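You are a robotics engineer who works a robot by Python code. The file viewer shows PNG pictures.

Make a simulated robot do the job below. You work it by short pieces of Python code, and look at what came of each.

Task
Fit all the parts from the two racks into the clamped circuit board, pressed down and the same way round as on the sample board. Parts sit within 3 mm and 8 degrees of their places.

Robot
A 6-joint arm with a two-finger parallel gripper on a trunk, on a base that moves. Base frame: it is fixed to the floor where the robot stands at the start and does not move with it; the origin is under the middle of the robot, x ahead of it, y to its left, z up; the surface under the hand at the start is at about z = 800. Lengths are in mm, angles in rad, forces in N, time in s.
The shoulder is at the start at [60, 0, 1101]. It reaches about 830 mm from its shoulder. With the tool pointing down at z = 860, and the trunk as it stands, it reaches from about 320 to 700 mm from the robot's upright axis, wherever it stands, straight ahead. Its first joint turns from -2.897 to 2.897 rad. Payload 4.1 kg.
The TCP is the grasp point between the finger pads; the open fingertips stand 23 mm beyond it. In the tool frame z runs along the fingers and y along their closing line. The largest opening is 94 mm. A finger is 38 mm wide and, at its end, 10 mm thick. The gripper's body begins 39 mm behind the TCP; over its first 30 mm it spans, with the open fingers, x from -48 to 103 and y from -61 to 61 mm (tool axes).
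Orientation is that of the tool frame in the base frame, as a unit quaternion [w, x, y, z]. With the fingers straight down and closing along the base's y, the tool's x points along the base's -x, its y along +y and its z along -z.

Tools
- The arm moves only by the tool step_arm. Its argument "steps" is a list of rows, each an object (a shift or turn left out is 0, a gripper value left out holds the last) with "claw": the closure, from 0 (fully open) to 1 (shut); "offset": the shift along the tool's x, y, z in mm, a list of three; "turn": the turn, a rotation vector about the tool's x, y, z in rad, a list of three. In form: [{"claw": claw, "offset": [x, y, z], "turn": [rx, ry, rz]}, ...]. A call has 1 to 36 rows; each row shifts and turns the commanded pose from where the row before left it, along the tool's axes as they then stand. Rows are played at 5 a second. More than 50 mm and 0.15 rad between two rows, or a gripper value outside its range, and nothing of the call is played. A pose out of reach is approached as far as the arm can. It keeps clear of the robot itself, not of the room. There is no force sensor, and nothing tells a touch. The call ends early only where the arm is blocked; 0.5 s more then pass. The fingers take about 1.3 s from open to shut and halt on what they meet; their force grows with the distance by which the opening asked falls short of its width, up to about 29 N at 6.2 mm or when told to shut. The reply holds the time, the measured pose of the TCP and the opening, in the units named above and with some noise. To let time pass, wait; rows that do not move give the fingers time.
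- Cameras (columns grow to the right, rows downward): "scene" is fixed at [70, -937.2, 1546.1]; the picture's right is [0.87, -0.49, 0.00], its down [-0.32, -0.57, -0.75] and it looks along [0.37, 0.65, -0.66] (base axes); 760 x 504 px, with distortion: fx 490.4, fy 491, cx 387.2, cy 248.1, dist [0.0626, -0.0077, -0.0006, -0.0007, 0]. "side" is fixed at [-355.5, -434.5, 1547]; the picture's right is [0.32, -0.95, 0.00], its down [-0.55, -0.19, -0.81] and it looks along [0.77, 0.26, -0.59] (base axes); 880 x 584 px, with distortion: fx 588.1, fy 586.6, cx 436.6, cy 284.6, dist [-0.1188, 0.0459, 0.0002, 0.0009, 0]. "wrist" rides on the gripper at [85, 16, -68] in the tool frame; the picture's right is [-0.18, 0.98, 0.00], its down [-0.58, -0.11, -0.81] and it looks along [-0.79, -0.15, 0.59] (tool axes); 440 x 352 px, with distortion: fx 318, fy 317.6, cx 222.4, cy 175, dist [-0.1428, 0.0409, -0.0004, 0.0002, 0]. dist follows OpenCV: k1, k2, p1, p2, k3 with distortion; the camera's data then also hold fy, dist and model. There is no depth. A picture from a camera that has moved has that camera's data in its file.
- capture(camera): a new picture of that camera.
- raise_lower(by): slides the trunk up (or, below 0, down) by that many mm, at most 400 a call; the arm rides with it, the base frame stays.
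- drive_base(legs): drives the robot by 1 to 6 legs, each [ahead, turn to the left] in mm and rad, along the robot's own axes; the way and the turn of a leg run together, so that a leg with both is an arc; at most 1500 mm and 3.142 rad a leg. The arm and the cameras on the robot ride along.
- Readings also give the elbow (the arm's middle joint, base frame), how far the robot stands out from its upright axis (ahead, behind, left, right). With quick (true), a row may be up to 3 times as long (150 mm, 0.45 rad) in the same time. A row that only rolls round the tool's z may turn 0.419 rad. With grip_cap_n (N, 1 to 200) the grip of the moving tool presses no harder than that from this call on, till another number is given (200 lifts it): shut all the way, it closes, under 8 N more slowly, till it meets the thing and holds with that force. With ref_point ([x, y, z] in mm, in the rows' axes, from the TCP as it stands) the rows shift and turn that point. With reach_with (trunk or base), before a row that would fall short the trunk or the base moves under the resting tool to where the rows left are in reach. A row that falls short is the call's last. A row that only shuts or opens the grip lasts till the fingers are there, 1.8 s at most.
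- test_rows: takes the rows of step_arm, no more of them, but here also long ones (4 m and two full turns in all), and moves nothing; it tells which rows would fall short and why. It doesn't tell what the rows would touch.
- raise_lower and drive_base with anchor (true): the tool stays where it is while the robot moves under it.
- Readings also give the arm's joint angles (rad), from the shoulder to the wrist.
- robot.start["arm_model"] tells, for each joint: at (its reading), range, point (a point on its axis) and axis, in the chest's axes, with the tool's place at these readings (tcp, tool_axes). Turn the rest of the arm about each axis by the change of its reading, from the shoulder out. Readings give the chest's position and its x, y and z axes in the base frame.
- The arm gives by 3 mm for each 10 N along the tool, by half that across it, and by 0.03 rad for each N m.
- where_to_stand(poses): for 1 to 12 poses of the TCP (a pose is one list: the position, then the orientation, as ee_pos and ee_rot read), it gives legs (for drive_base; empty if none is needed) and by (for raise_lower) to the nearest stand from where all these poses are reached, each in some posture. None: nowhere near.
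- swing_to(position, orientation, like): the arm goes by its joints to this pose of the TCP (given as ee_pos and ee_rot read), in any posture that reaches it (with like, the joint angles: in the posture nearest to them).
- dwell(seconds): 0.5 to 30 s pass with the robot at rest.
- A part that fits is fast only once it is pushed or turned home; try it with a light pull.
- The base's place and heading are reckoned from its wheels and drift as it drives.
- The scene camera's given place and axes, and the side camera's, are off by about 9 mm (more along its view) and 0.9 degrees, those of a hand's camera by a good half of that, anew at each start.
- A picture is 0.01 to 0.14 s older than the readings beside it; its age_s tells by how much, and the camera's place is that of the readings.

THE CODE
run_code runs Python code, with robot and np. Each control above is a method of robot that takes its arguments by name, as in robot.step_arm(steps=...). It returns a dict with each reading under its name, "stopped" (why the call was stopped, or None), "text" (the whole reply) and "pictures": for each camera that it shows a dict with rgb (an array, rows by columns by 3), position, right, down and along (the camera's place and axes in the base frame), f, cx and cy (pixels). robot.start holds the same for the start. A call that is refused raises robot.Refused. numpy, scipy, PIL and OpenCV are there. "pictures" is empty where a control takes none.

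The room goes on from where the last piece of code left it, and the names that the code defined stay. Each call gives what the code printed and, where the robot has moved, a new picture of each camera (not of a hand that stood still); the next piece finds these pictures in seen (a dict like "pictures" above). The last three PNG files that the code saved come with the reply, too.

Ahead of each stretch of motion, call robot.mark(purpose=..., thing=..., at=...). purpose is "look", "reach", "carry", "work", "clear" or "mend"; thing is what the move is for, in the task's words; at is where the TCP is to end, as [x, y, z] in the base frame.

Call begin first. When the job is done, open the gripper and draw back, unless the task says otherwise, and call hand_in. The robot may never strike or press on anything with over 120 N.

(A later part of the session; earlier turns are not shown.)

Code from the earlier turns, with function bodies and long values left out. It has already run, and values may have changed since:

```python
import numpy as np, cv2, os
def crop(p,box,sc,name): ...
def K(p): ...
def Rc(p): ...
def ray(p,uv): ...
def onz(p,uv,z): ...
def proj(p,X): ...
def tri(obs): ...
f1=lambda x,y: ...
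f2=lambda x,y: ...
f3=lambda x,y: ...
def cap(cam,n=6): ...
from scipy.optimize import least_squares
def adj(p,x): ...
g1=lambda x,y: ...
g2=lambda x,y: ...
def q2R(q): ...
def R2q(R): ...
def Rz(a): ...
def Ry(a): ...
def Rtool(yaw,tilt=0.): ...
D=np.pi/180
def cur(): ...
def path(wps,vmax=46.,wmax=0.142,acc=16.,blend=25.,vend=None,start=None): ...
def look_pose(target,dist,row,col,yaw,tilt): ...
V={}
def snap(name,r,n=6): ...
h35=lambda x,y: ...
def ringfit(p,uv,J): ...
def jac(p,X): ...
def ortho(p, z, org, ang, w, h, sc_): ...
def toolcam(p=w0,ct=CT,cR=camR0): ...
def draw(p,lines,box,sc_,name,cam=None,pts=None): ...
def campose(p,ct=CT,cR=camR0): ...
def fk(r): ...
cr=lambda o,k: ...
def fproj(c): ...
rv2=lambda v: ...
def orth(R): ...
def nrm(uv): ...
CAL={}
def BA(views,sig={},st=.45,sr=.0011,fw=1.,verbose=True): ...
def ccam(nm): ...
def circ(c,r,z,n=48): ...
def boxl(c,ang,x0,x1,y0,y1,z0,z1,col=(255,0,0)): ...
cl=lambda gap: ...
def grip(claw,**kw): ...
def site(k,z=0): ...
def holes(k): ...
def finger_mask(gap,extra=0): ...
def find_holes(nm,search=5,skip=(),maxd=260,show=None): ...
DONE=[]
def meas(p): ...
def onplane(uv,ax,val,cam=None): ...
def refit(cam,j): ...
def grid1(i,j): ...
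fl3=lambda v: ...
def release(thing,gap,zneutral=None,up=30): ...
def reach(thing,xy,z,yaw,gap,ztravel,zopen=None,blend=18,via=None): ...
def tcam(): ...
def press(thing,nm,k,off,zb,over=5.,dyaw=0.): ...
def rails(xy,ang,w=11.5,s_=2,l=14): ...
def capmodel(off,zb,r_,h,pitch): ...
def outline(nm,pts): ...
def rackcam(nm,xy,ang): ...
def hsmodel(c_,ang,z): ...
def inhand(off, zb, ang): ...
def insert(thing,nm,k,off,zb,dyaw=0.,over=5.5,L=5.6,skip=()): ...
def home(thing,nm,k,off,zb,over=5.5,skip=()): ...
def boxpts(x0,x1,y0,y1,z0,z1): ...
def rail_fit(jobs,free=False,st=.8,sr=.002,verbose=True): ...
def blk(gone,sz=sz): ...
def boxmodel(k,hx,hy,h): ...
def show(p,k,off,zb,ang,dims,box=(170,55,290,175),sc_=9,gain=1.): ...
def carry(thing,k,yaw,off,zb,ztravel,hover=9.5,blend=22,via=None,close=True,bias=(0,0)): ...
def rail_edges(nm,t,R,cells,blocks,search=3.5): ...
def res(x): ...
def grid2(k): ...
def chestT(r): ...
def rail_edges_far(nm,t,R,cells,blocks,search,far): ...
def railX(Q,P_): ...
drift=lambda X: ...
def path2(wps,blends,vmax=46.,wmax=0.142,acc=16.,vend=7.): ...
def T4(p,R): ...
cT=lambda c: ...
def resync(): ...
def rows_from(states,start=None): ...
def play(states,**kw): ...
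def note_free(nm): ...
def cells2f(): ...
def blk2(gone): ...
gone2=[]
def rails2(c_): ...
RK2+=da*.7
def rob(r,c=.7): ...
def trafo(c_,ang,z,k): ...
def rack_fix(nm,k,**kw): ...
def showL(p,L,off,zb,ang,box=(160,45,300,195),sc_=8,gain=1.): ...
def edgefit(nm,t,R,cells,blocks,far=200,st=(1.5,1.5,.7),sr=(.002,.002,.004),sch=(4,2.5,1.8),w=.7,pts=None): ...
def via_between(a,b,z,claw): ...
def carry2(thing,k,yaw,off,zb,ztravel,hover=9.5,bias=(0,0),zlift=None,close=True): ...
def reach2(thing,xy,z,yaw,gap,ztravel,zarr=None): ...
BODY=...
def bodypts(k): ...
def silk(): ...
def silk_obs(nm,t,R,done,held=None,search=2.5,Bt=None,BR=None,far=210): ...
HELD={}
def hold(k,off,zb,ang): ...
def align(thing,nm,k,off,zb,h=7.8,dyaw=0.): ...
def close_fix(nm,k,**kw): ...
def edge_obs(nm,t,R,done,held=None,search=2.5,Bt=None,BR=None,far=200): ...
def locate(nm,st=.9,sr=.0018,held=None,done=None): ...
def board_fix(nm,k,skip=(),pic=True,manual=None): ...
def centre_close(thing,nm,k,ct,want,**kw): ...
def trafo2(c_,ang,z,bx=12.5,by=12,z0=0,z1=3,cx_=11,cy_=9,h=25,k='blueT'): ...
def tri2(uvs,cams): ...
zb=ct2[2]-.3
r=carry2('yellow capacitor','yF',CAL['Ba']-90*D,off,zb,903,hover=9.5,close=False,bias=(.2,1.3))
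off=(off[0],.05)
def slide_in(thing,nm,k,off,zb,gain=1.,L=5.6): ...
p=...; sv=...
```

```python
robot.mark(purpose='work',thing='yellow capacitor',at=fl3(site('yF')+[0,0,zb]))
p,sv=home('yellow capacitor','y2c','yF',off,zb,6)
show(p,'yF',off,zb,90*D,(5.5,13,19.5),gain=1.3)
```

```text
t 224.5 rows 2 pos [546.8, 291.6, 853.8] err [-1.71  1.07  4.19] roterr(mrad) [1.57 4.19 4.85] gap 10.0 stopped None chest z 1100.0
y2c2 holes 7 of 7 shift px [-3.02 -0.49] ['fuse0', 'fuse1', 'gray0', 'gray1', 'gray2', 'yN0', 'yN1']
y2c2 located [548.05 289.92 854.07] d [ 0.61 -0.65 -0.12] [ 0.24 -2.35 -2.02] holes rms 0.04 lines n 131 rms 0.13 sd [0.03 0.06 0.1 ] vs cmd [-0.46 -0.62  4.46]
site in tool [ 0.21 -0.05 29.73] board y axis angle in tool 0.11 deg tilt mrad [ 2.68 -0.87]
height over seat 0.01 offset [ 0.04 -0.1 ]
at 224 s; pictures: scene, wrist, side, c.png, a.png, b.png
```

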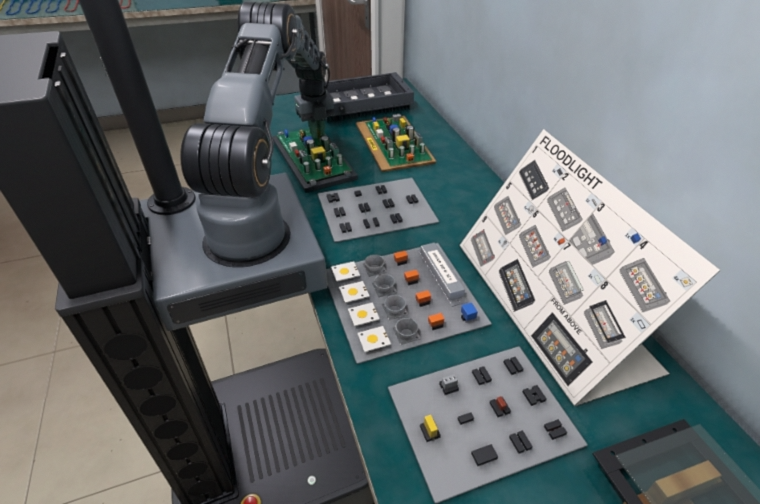

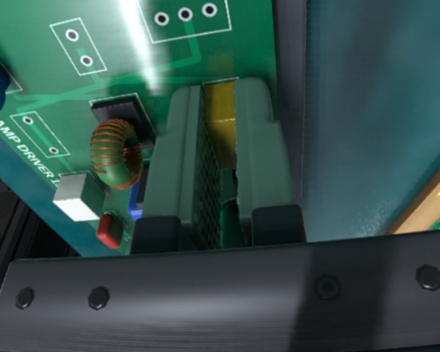

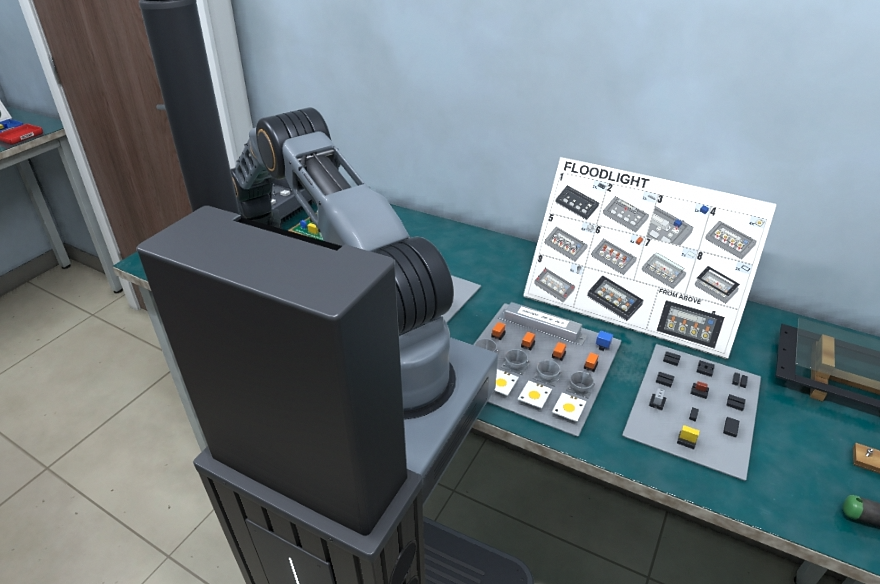

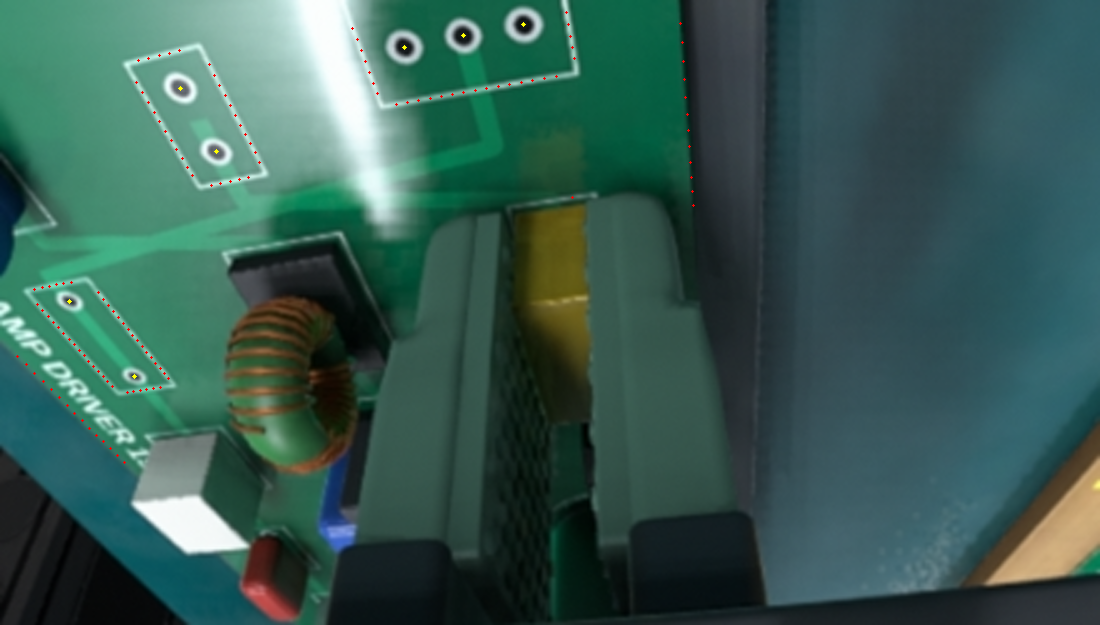

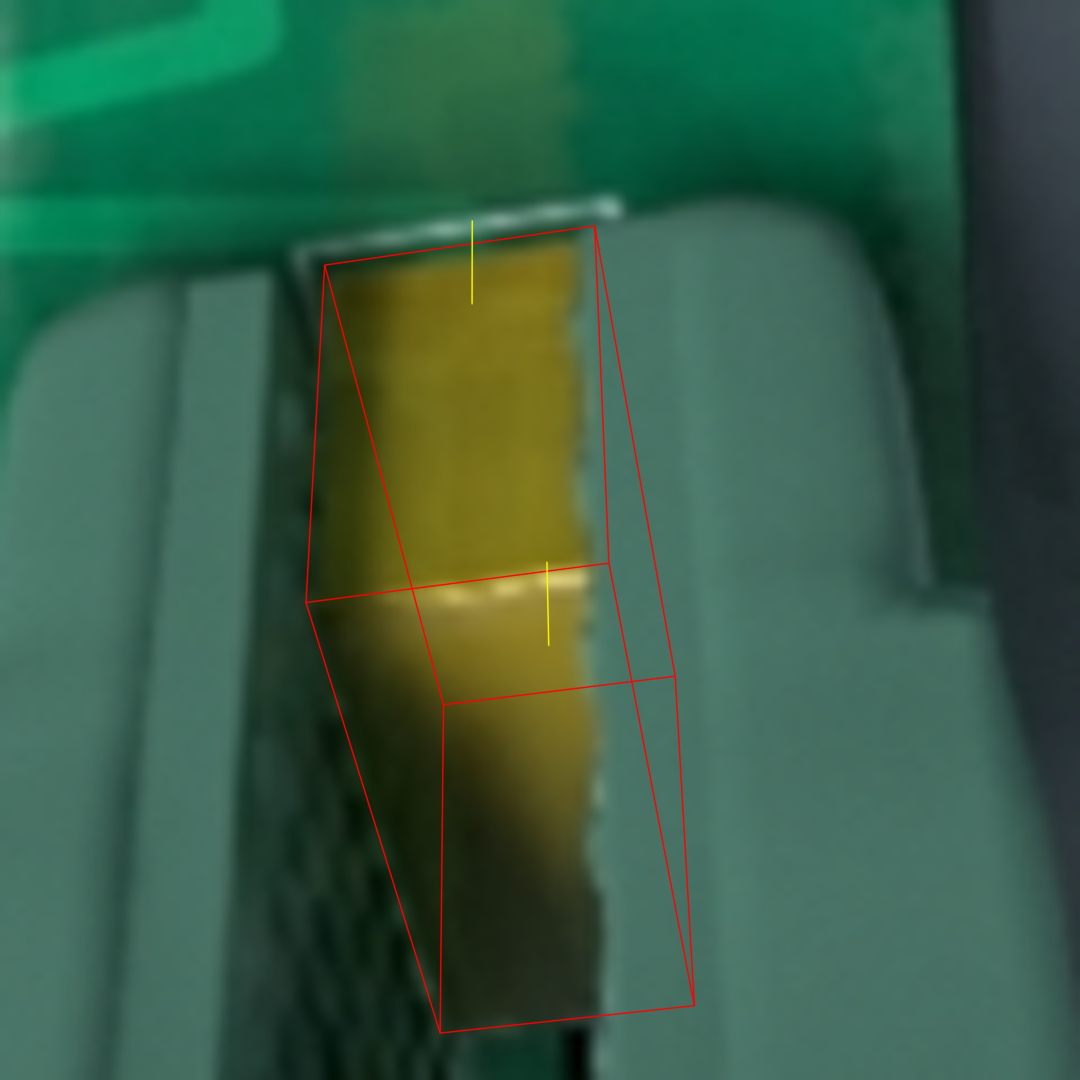

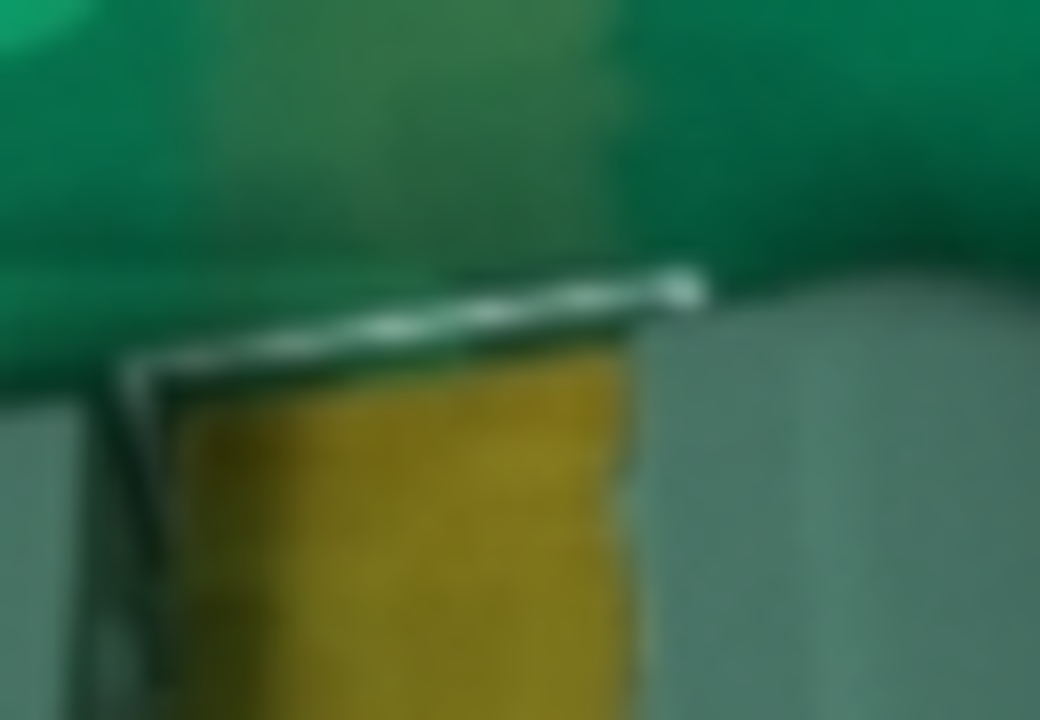

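```python
B=lambda k:(site(k)-CAL['Bt'])@CAL['BR']
for k in ['yN','white','disc','tor','fuse','gray','yF','blueT']:print(k,B(k),BODY[k])
```

```text
yN [-42.35  70.85  -0.  ] (-5.5, 5.5, 13, 22)
white [-42.33  31.89   0.  ] (-8, 8, 10.5, 16)
disc [-38.37 106.82   0.  ] (-3.5, 3.5, 10, 22)
tor [-0.41 70.86  0.  ] (-9, 9, 13, 32)
fuse [ -2.43 106.84   0.  ] (-4.5, 4.5, 9, 14)
gray [ 35.55 110.85   0.  ] (-12, 12, 6.5, 18)
yF [41.56 70.86  0.  ] (-5.5, 5.5, 13, 22)
blueT [ 1.63 31.88 -0.  ] (-13, 13, 14, 25)
at 224 s; pictures: none, as the robot has not moved
```

```python
release('yellow capacitor',19,CAL['neutral']+.3);DONE.append('yF');gone2.append('y2');HELD.clear();resync()
r=reach2('yellow capacitor',grid2('y1')+[-1.5,1.2],842.8,RK2-90*D,24,902)
p=snap('y1a',r,5);note_free('y1a');ct=rack_fix('y1a','y1')
show(p,'yN',ct[:2],ct[2],90*D,(5.5,13,19.5))
```

```text
t 225.7 rows 2 pos [547.8, 289.3, 855.9] err [-0.71 -1.23 -0.01] roterr(mrad) [1.57 4.19 4.85] gap 19.1 stopped None chest z 1101.1
resync [-0.05 -0.08 -0.2 ] [-0.3   0.24  0.5 ] shift now [-0.21 -0.09 -0.29] rms 1.0582788116695983
t 231.6 rows 27 pos [332.3, -619.3, 841.7] err [ 1.75 -1.58 -1.1 ] roterr(mrad) [ 2.56 -3.07  4.23] gap 23.9 stopped None chest z 1101.1
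y1a n 22 d [ 0.27  0.97 -0.29] [ 0.09 -0.    0.04] sd [0.2  0.41 0.58 2.   1.98 3.73] rms 0.08172514124903715 []
cell in tool [-0.5  -0.21 28.99] rack y axis in tool 0.22 deg tilt [2.24 2.09] vs cmd [ 1.73 -0.8  -0.75]
at 232 s; pictures: scene, wrist, side, c.png, a.png, b.png
```

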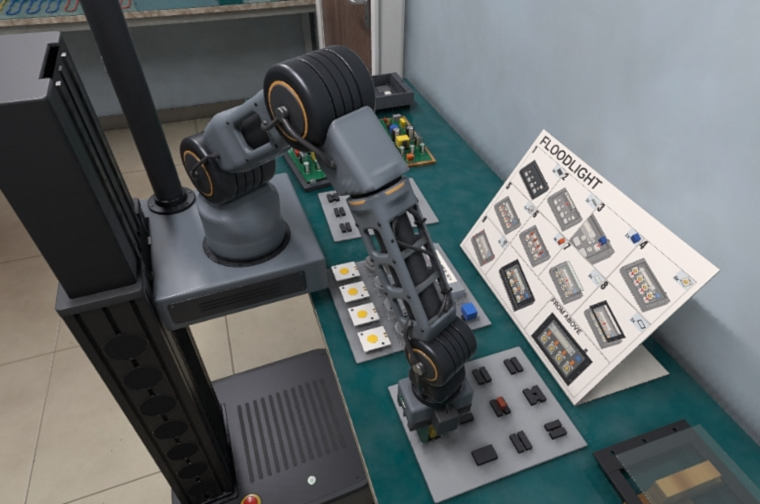

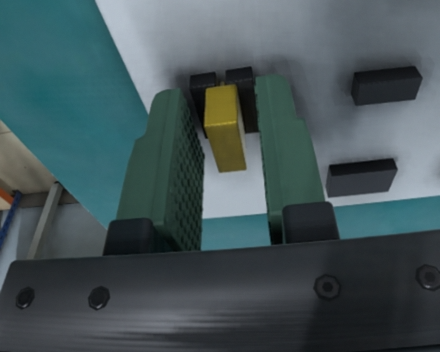

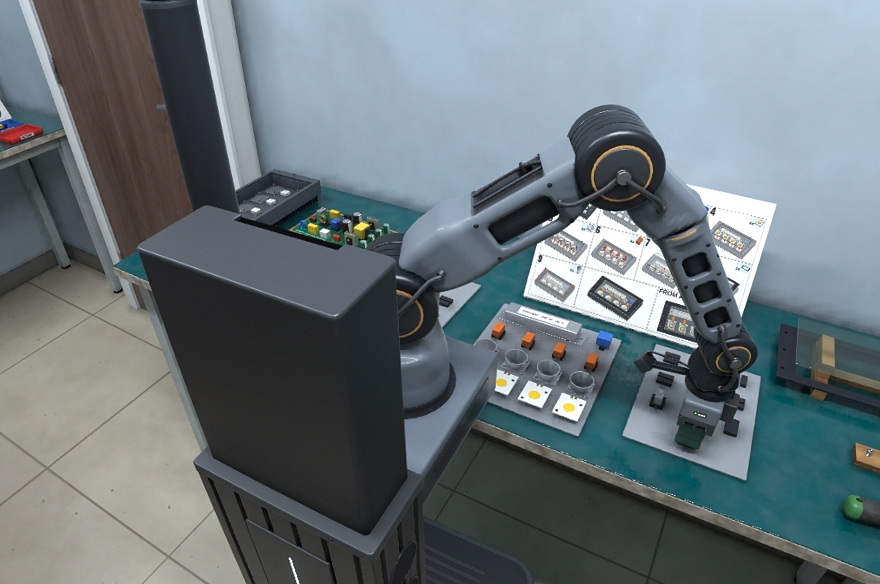

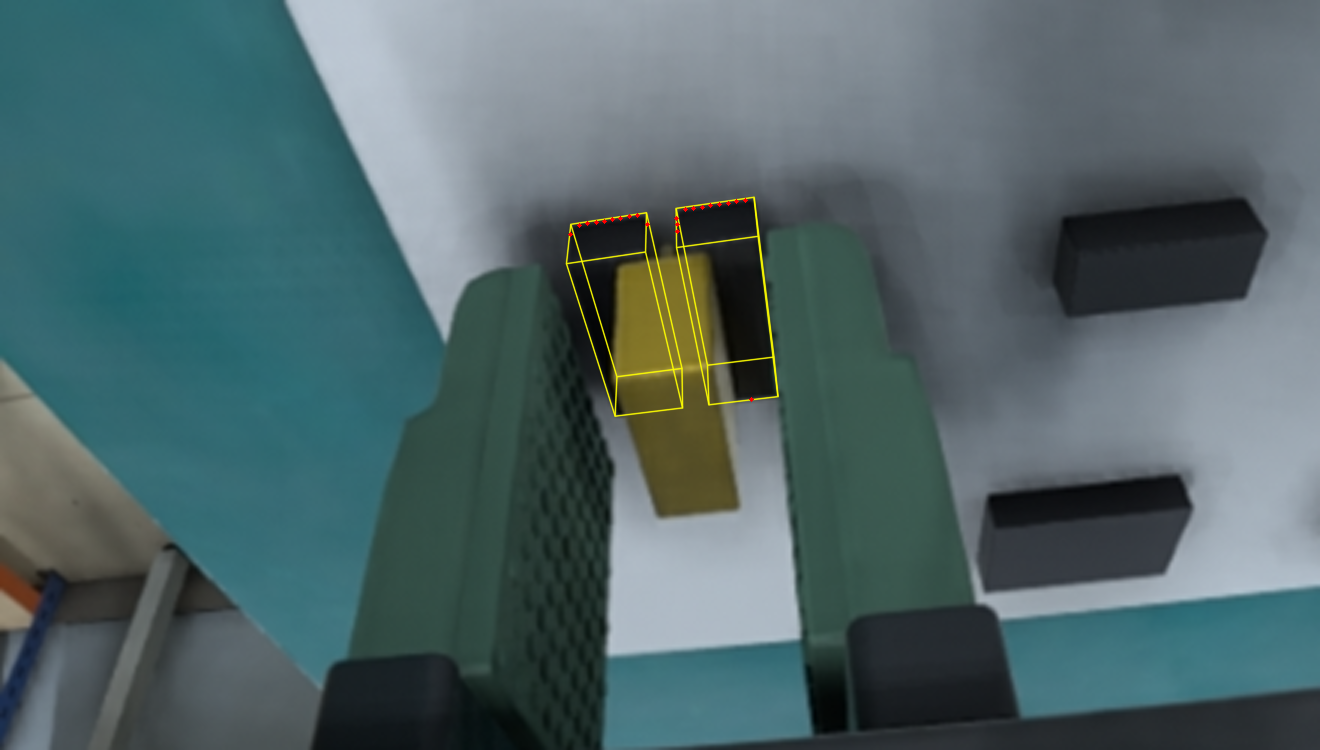

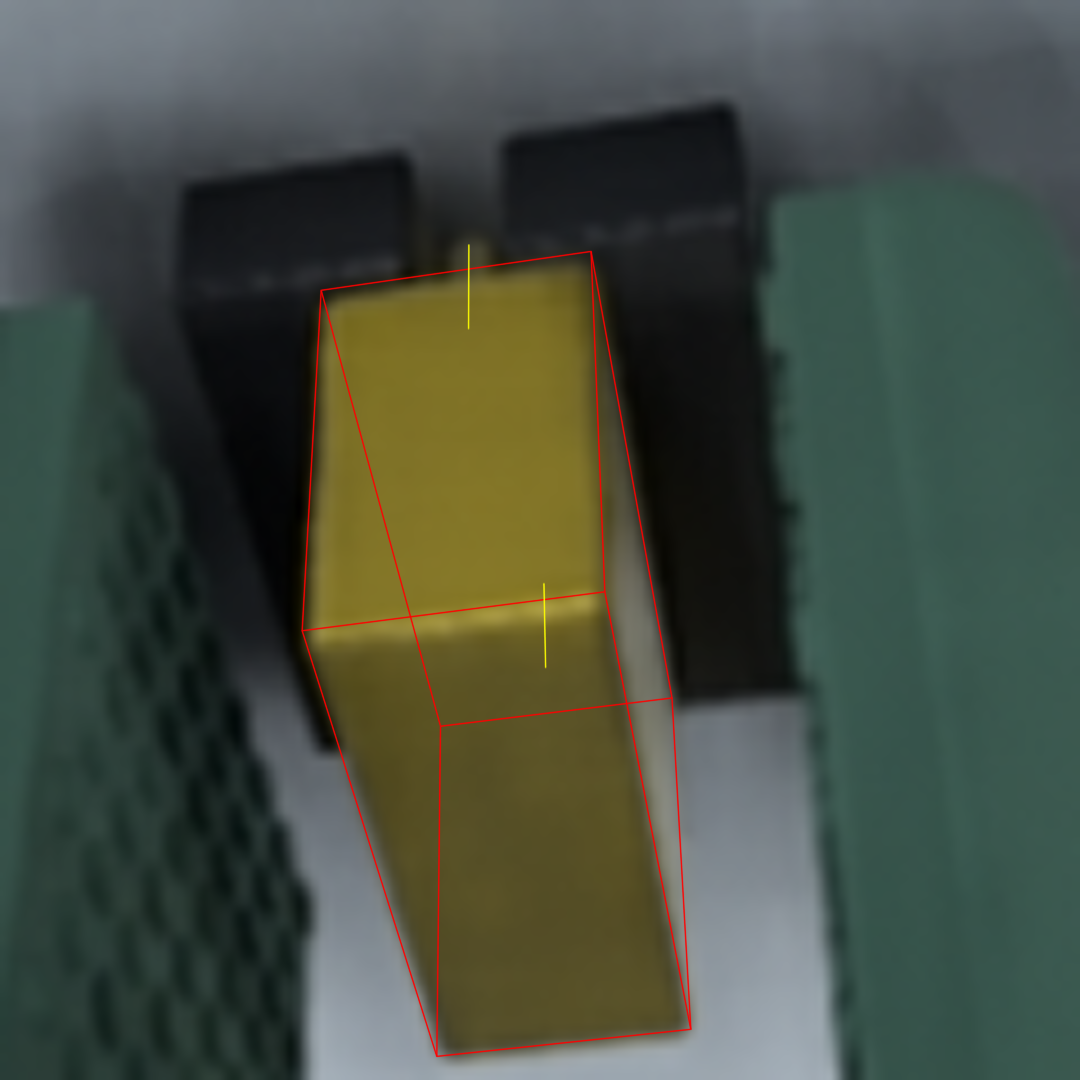

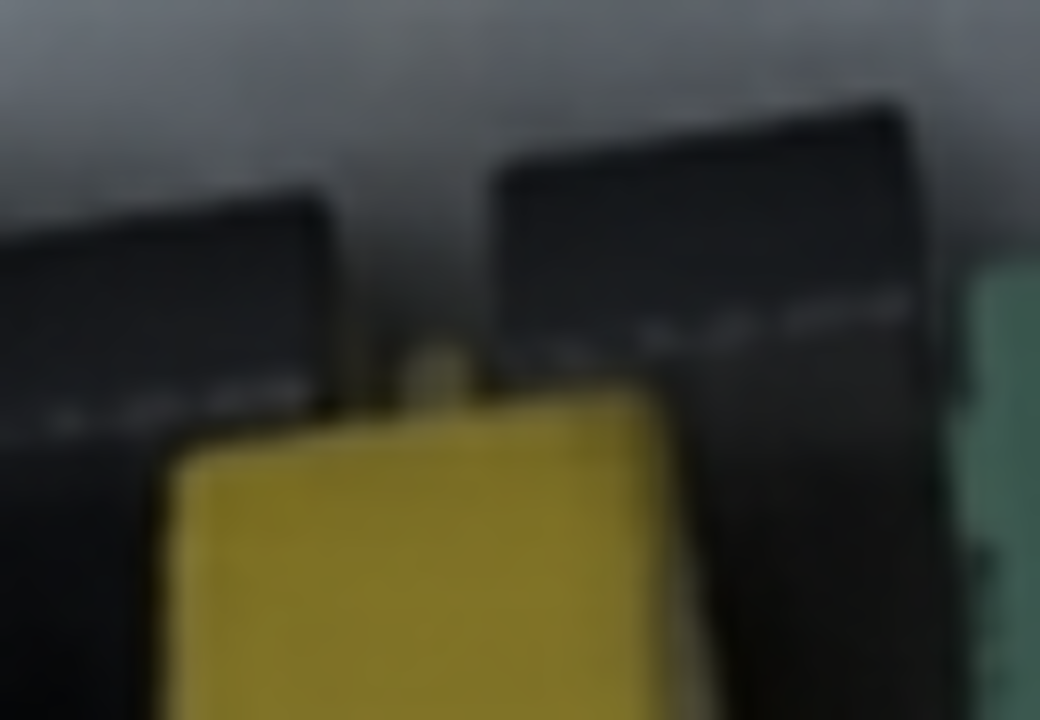

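```python
ct2=close_fix('y1b','y1')
off=(ct2[0]+.1,-.05);zb=ct2[2]-.3;print(off,zb)
assert 9<V['y1b']['r']['finger_gap']<11.5
r=carry2('yellow capacitor','yN',CAL['Ba']-90*D,off,zb,903,hover=9.5,close=False,bias=(.3,.9))
p=snap('y1c',r,5);note_free('y1c');hold('yN',off,zb,90*D)
sv=board_fix('y1c','yN');print('offset',sv[:2]-off,'height',sv[2]-zb)
show(p,'yN',off,zb,90*D,(5.5,13,19.5),gain=1.3)
```

```text
t 233.0 rows 1 pos [331.1, -618.8, 841.1] err [ 0.55 -1.08 -1.7 ] roterr(mrad) [ 1.28 -1.54  4.23] gap 9.9 stopped None chest z 1101.1
y1b n 21 d [ 1.27  0.14 -0.04] [ 0.01 -0.11 -0.33] sd [0.23 0.45 0.65 2.   1.98 3.75] rms 0.10478241254965005 []
cell in tool [ 0.04 -0.87 28.64] rack y axis in tool 0.19 deg tilt [1.61 1.8 ] vs cmd [ 2.29 -1.43 -1.1 ]
(np.float64(0.14119969792444473), -0.05) 28.338890790341427
t 238.9 rows 27 pos [463.9, 296.0, 861.1] err [-0.75 -1.16 -1.09] roterr(mrad) [-1.36  1.46 -2.16] gap 9.9 stopped None chest z 1101.1
y1c holes 1 of 1 shift px [-1.16  0.26] ['yN1']
y1c located [464.62 296.88 861.65] d [ 0.47 -0.01 -0.06] [-0.24  0.21  0.54] holes rms 0.02 lines n 22 rms 0.12 sd [0.07 0.12 0.14] vs cmd [-0.03 -0.28 -0.53]
site in tool [-0.41 -0.23 37.31] board y axis angle in tool -0.06 deg tilt mrad [-1.93 -1.08]
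offset [-0.56 -0.18] height 8.966395157627947
at 239 s; pictures: scene, wrist, side, c.png, a.png, b.png
```

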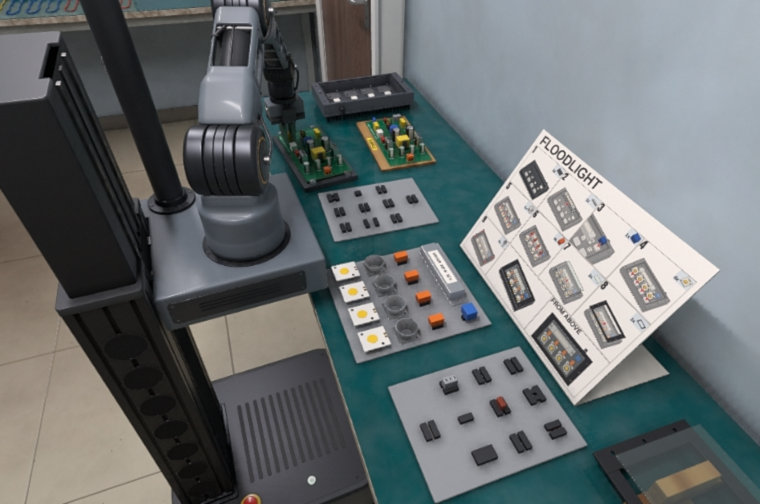

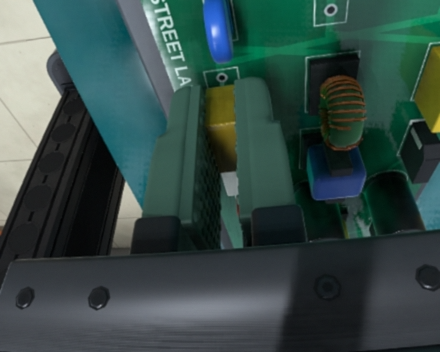

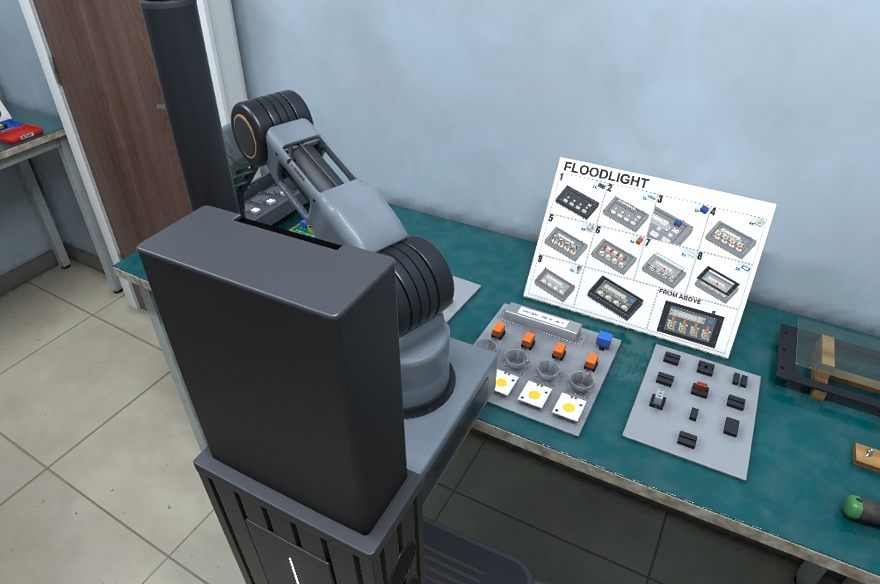

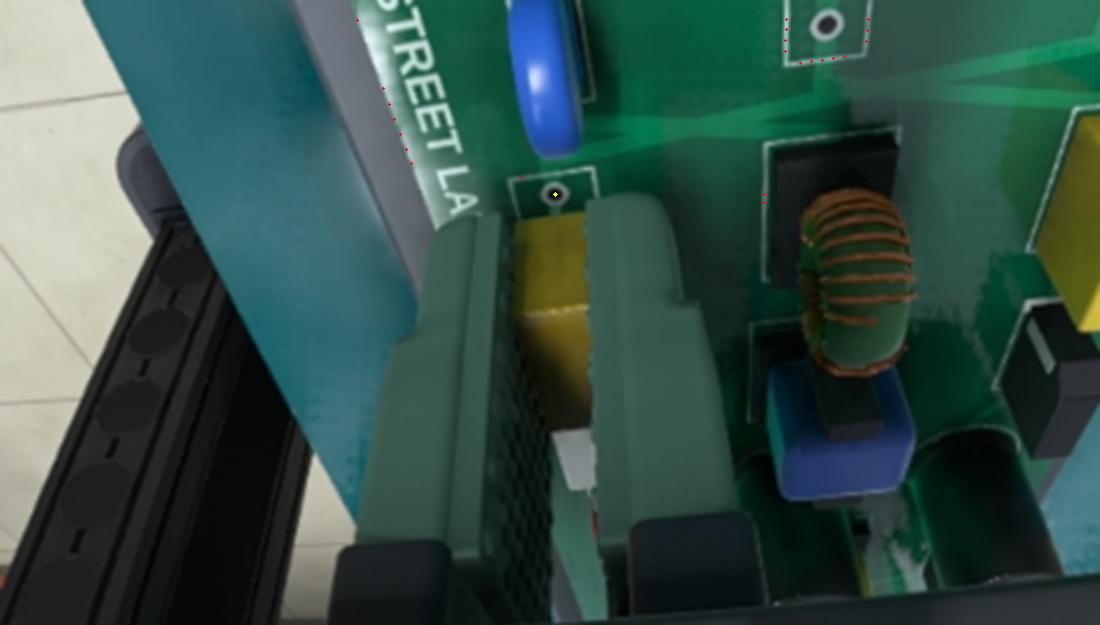

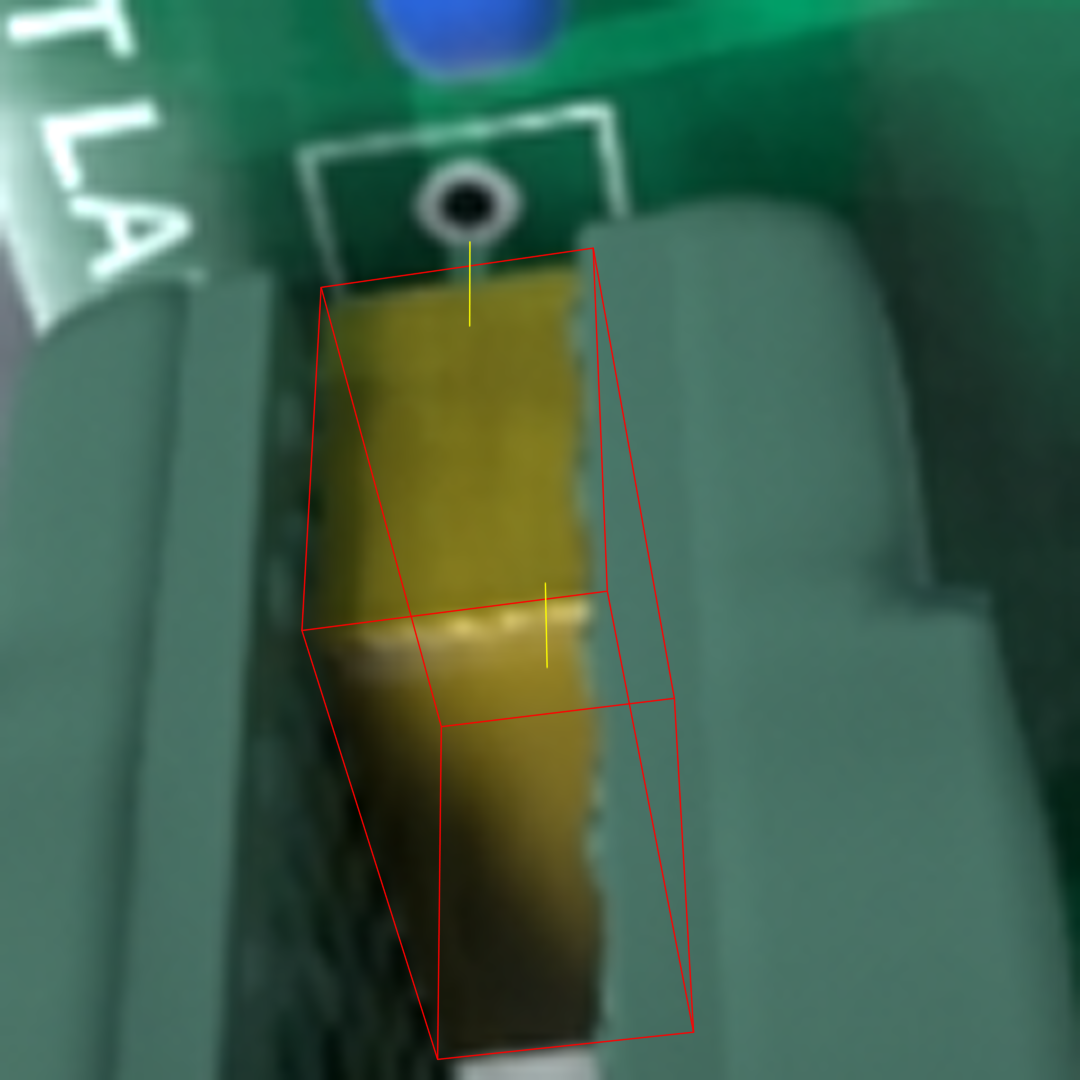

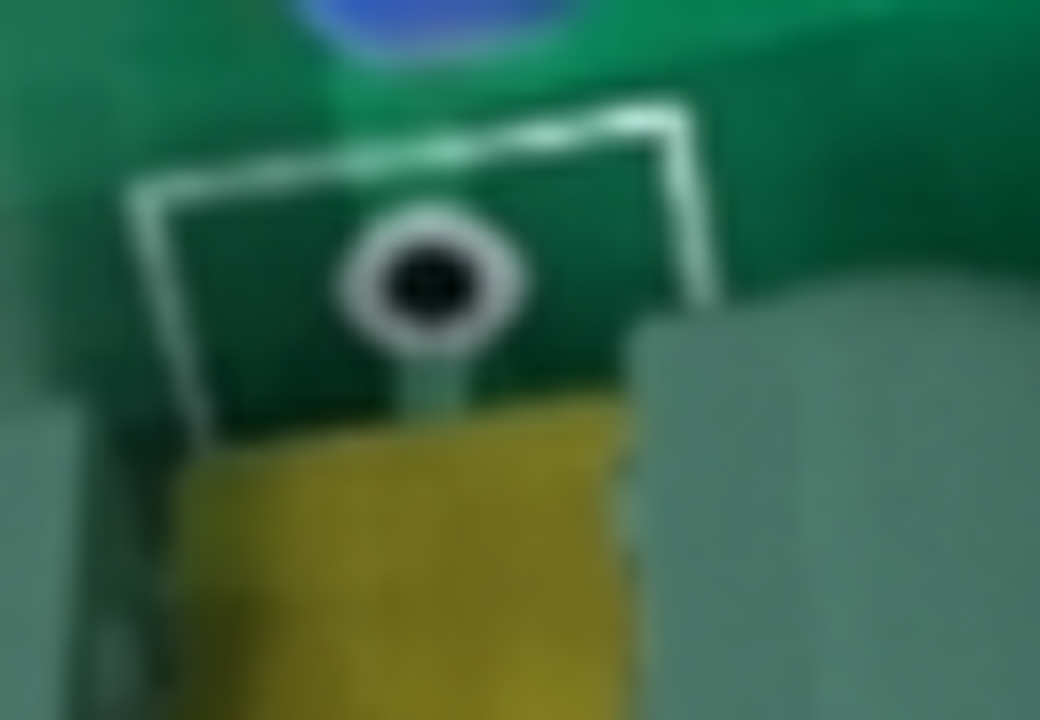

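```python
def prof(nm,c0,c1,r0,r1,slope=-.14):
    f=V[nm]['f32'];rr=np.arange(r0,r1,.1);cc=np.arange(c0,c1+.01,.5);cm=cc.mean()
    X,Y=np.meshgrid(cc,rr);Y=Y+slope*(X-cm)
    return rr,cv2.remap(f.astype(np.float32),X.astype(np.float32),Y.astype(np.float32),cv2.INTER_CUBIC).mean(1)
def half(rr,v):
    a,b=v[:5].mean(),v[-5:].mean();return rr[0]+(rr[-1]-rr[0])*np.mean((b-v)/(b-a))
E={}
for nm,dr in [('y2c',0),('y2c2',0),('y1c',3)]:
    rr,v=prof(nm,226,231,79.5+dr,86.5+dr);e1=half(rr,v[:,0]-v[:,2])
    rr,v=prof(nm,218,230,116+dr,126+dr);g=v.sum(1);g=g-np.linspace(g[0],g[-1],len(g));w=np.clip(g-.4*g.max(),0,None);e2=(rr*w).sum()/w.sum()
    rr,v=prof(nm,225,233,165.5+dr*.7,171.5+dr*.7,-.11);e3=half(rr,v[:,1])
    E[nm]=np.array([e1,e2,e3]);print(nm,E[nm])
def mod(x,z):
    o=[]
    for (px,pz),c in zip([(13,-.6),(12.8,-19.3),(-13,-19.5)],[228.5,224,229]):
        u=proj(tcam(),np.array([[x+px,-5,z+pz],[x+px,5,z+pz]]));o.append(np.interp(c,u[:,0],u[:,1]))
    return np.array(o)
ref=mod(.21,29.73);print(ref)
o=least_squares(lambda q:mod(*q)-ref-(E['y1c']-E['y2c']),[0,28.5]);print(o.x,o.fun)
o=least_squares(lambda q:np.r_[(mod(*q)-ref-(E['y1c']-E['y2c']))/[.1,.15,.25],(q[1]-28.5)/.4],[0,28.5]);print(o.x,o.fun)
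sv=board_fix('y1c','yN',manual={'fuse0':(827.5/2.5-.5,24.5/2.5-.5)},pic=False)
```

```text
y2c [ 81.92 120.29 167.02]
y2c2 [ 82.07 120.19 113.29]
y1c [ 84.92 124.11 171.5 ]
[ 81.54 118.69 168.06]
[ 1.04 27.01] [-0.15  0.24 -0.12]
[ 0.5  27.62] [ 0.08  0.81 -2.24 -2.19]
y1c holes 1 of 1 shift px [-1.16  0.26] ['yN1']
fuse0 [-0.11  0.26]
y1c located [464.59 296.84 861.62] d [ 0.44 -0.05 -0.09] [ 0.02 -0.19 -0.16] holes rms 0.03 lines n 22 rms 0.15 sd [0.06 0.09 0.11] vs cmd [-0.06 -0.32 -0.57]
site in tool [-0.38 -0.22 37.27] board y axis angle in tool -0.10 deg tilt mrad [-1.64 -0.69]
at 239 s; pictures: none, as the robot has not moved
```

```python
off=(.05,-.1);zb=28.2
p,sv=insert('yellow capacitor','y1c','yN',off,zb,over=6)
show(p,'yN',off,zb,90*D,(5.5,13,19.5),gain=1.3)
```

```text
correction [-0.16 -0.44 -9.07]
t 239.7 rows 3 pos [463.4, 297.6, 856.8] err [-1.09  0.87  1.28] roterr(mrad) [-1.36  1.46  0.66] gap 9.9 stopped None chest z 1101.2
y1c1 holes 1 of 1 shift px [-2.37 -0.77] ['fuse0']
y1c1 located [464.49 296.57 857.18] d [ 0.82 -0.59 -0.31] [-0.18 -0.19  0.51] holes rms 0.04 lines n 32 rms 0.17 sd [0.08 0.13 0.16] vs cmd [ 0.   -0.16  1.66]
site in tool [-0.11 -0.13 32.84] board y axis angle in tool 0.01 deg tilt mrad [-1.7 -1. ]
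height over seat 4.64 offset [-0.16 -0.03]
NOT ENTERED
at 240 s; pictures: scene, wrist, side, c.png, a.png, b.png
```

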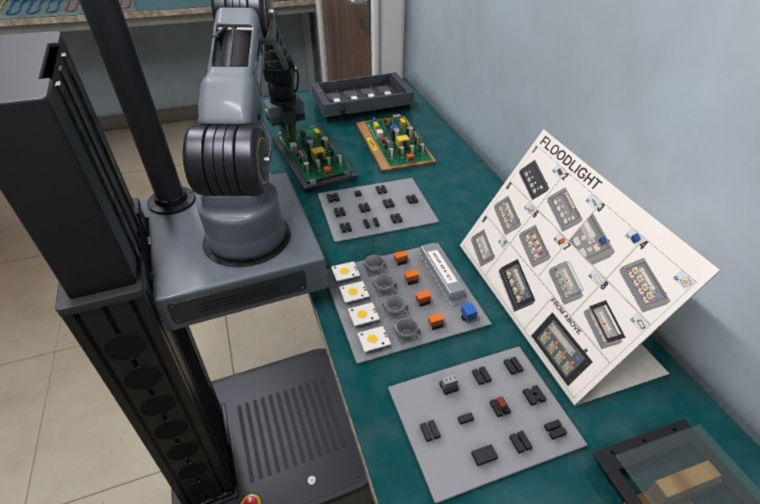

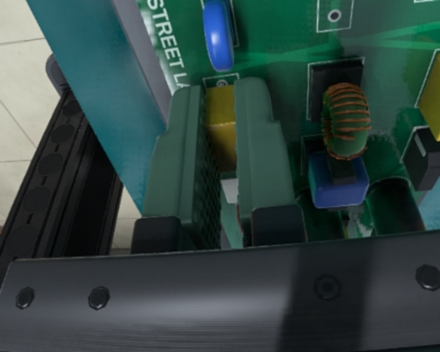

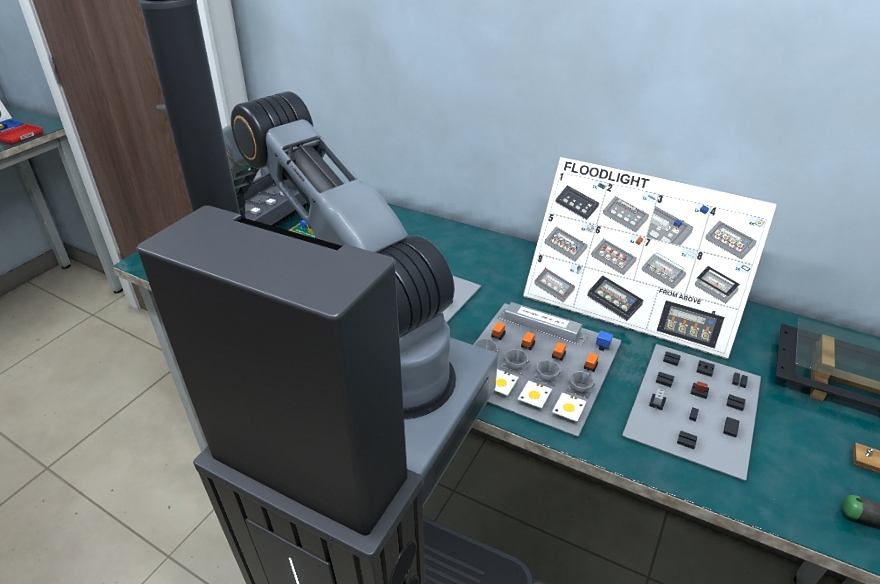

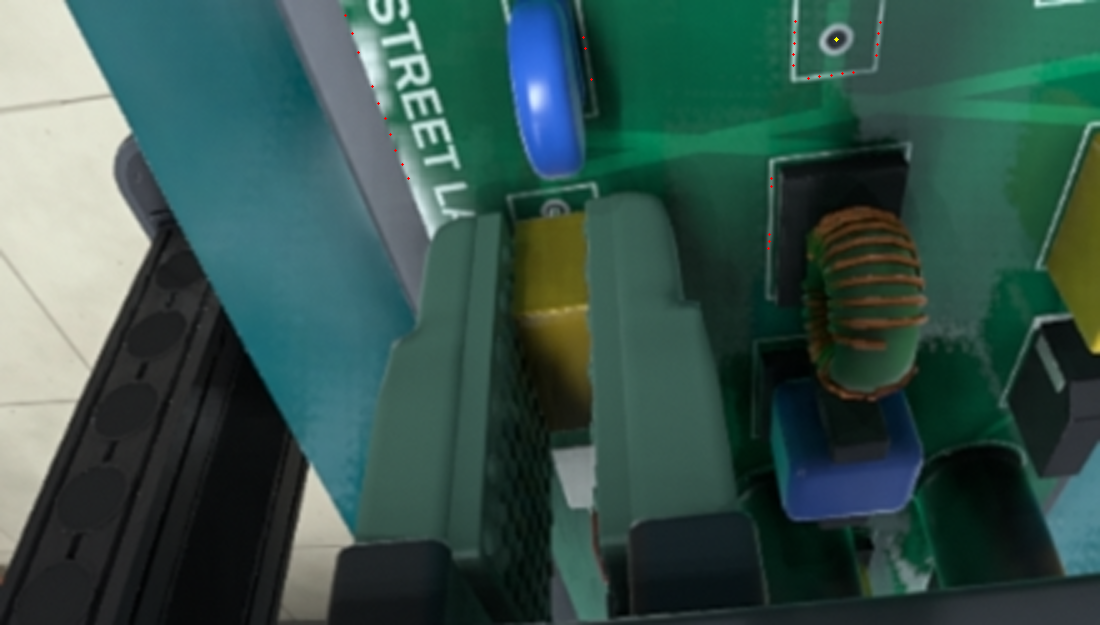

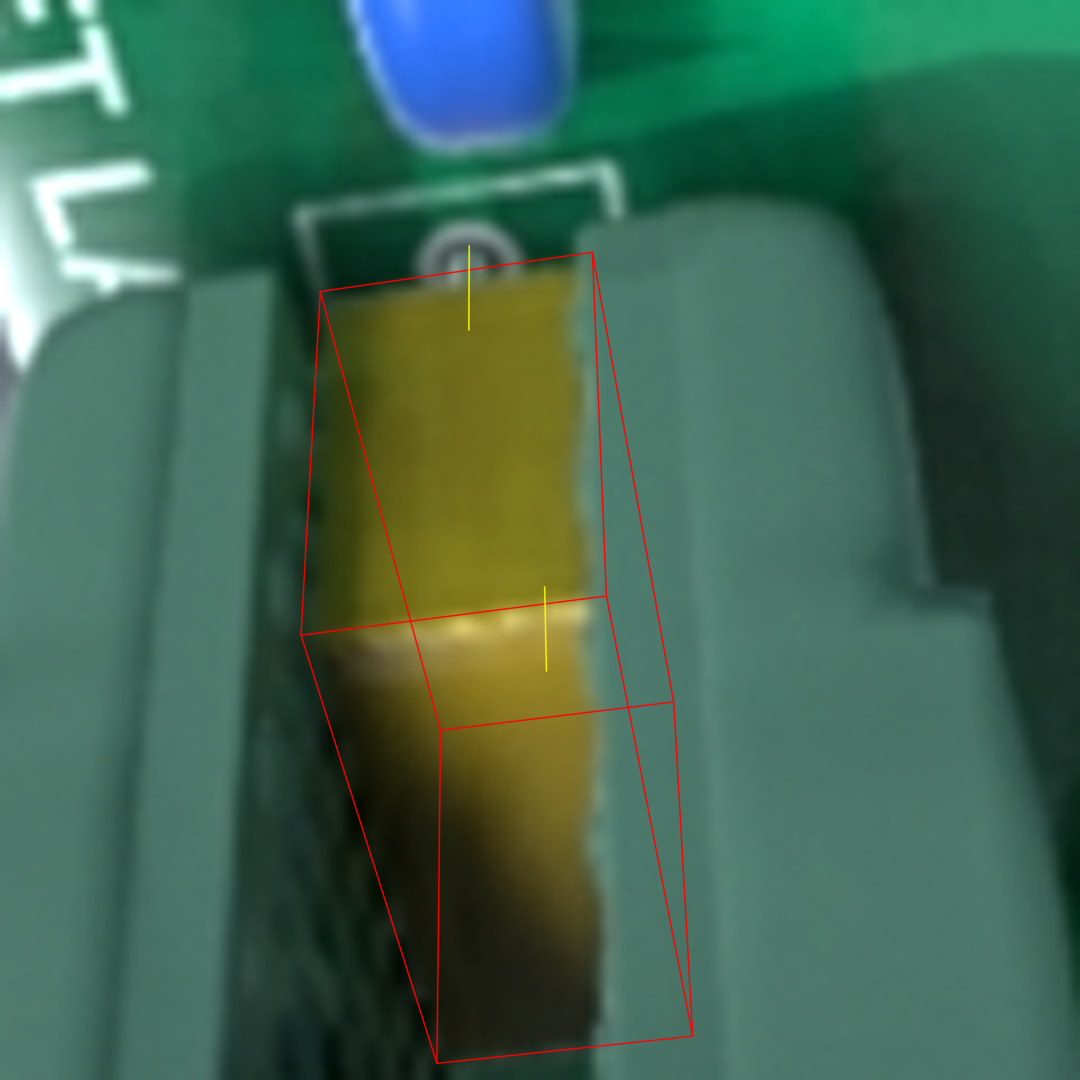

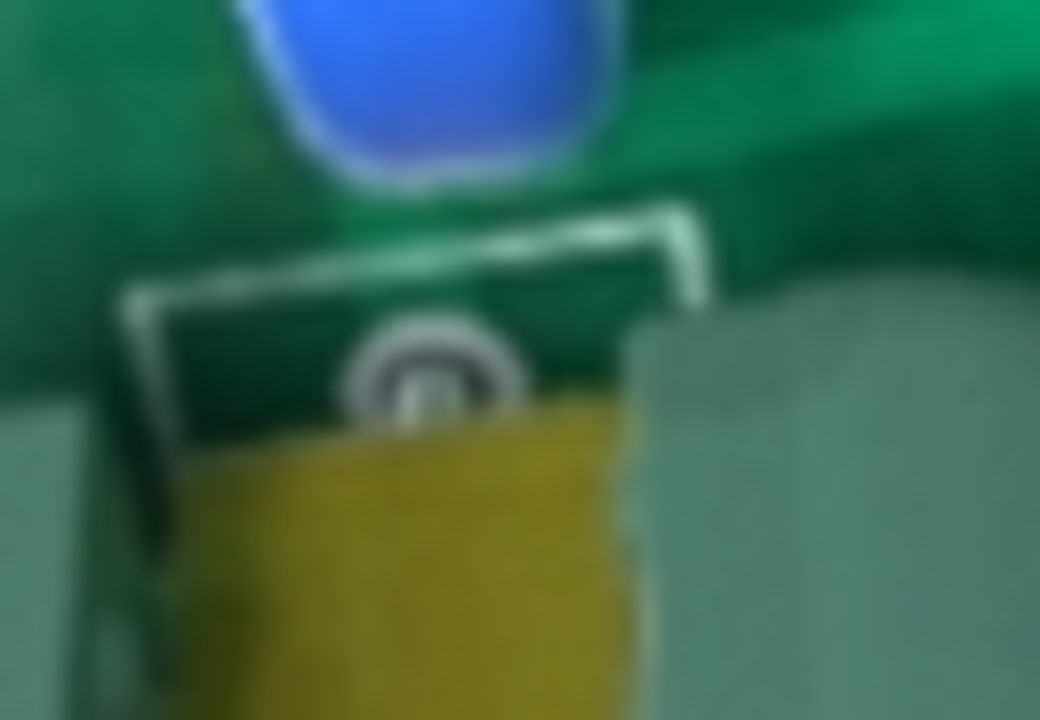

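```python
p,sv=home('yellow capacitor','y1c','yN',off,zb,6)
show(p,'yN',off,zb,90*D,(5.5,13,19.5),gain=1.3)
```

```text
t 240.3 rows 2 pos [464.4, 297.8, 852.4] err [-0.09  1.07  5.28] roterr(mrad) [0.   0.   0.66] gap 9.9 stopped None chest z 1101.3
y1c2 holes 1 of 1 shift px [ 0.23 -1.49] ['fuse0']
y1c2 located [464.45 296.61 852.34] d [-0.04 -0.61 -0.26] [-0.09 -0.31 -0.22] holes rms 0.04 lines n 39 rms 0.14 sd [0.07 0.12 0.14] vs cmd [-0.04 -0.12  5.23]
site in tool [-0.2  -0.13 28.  ] board y axis angle in tool -0.00 deg tilt mrad [0.04 0.53]
height over seat -0.20 offset [-0.25 -0.03]
at 240 s; pictures: scene, wrist, side, c.png, a.png, b.png
```

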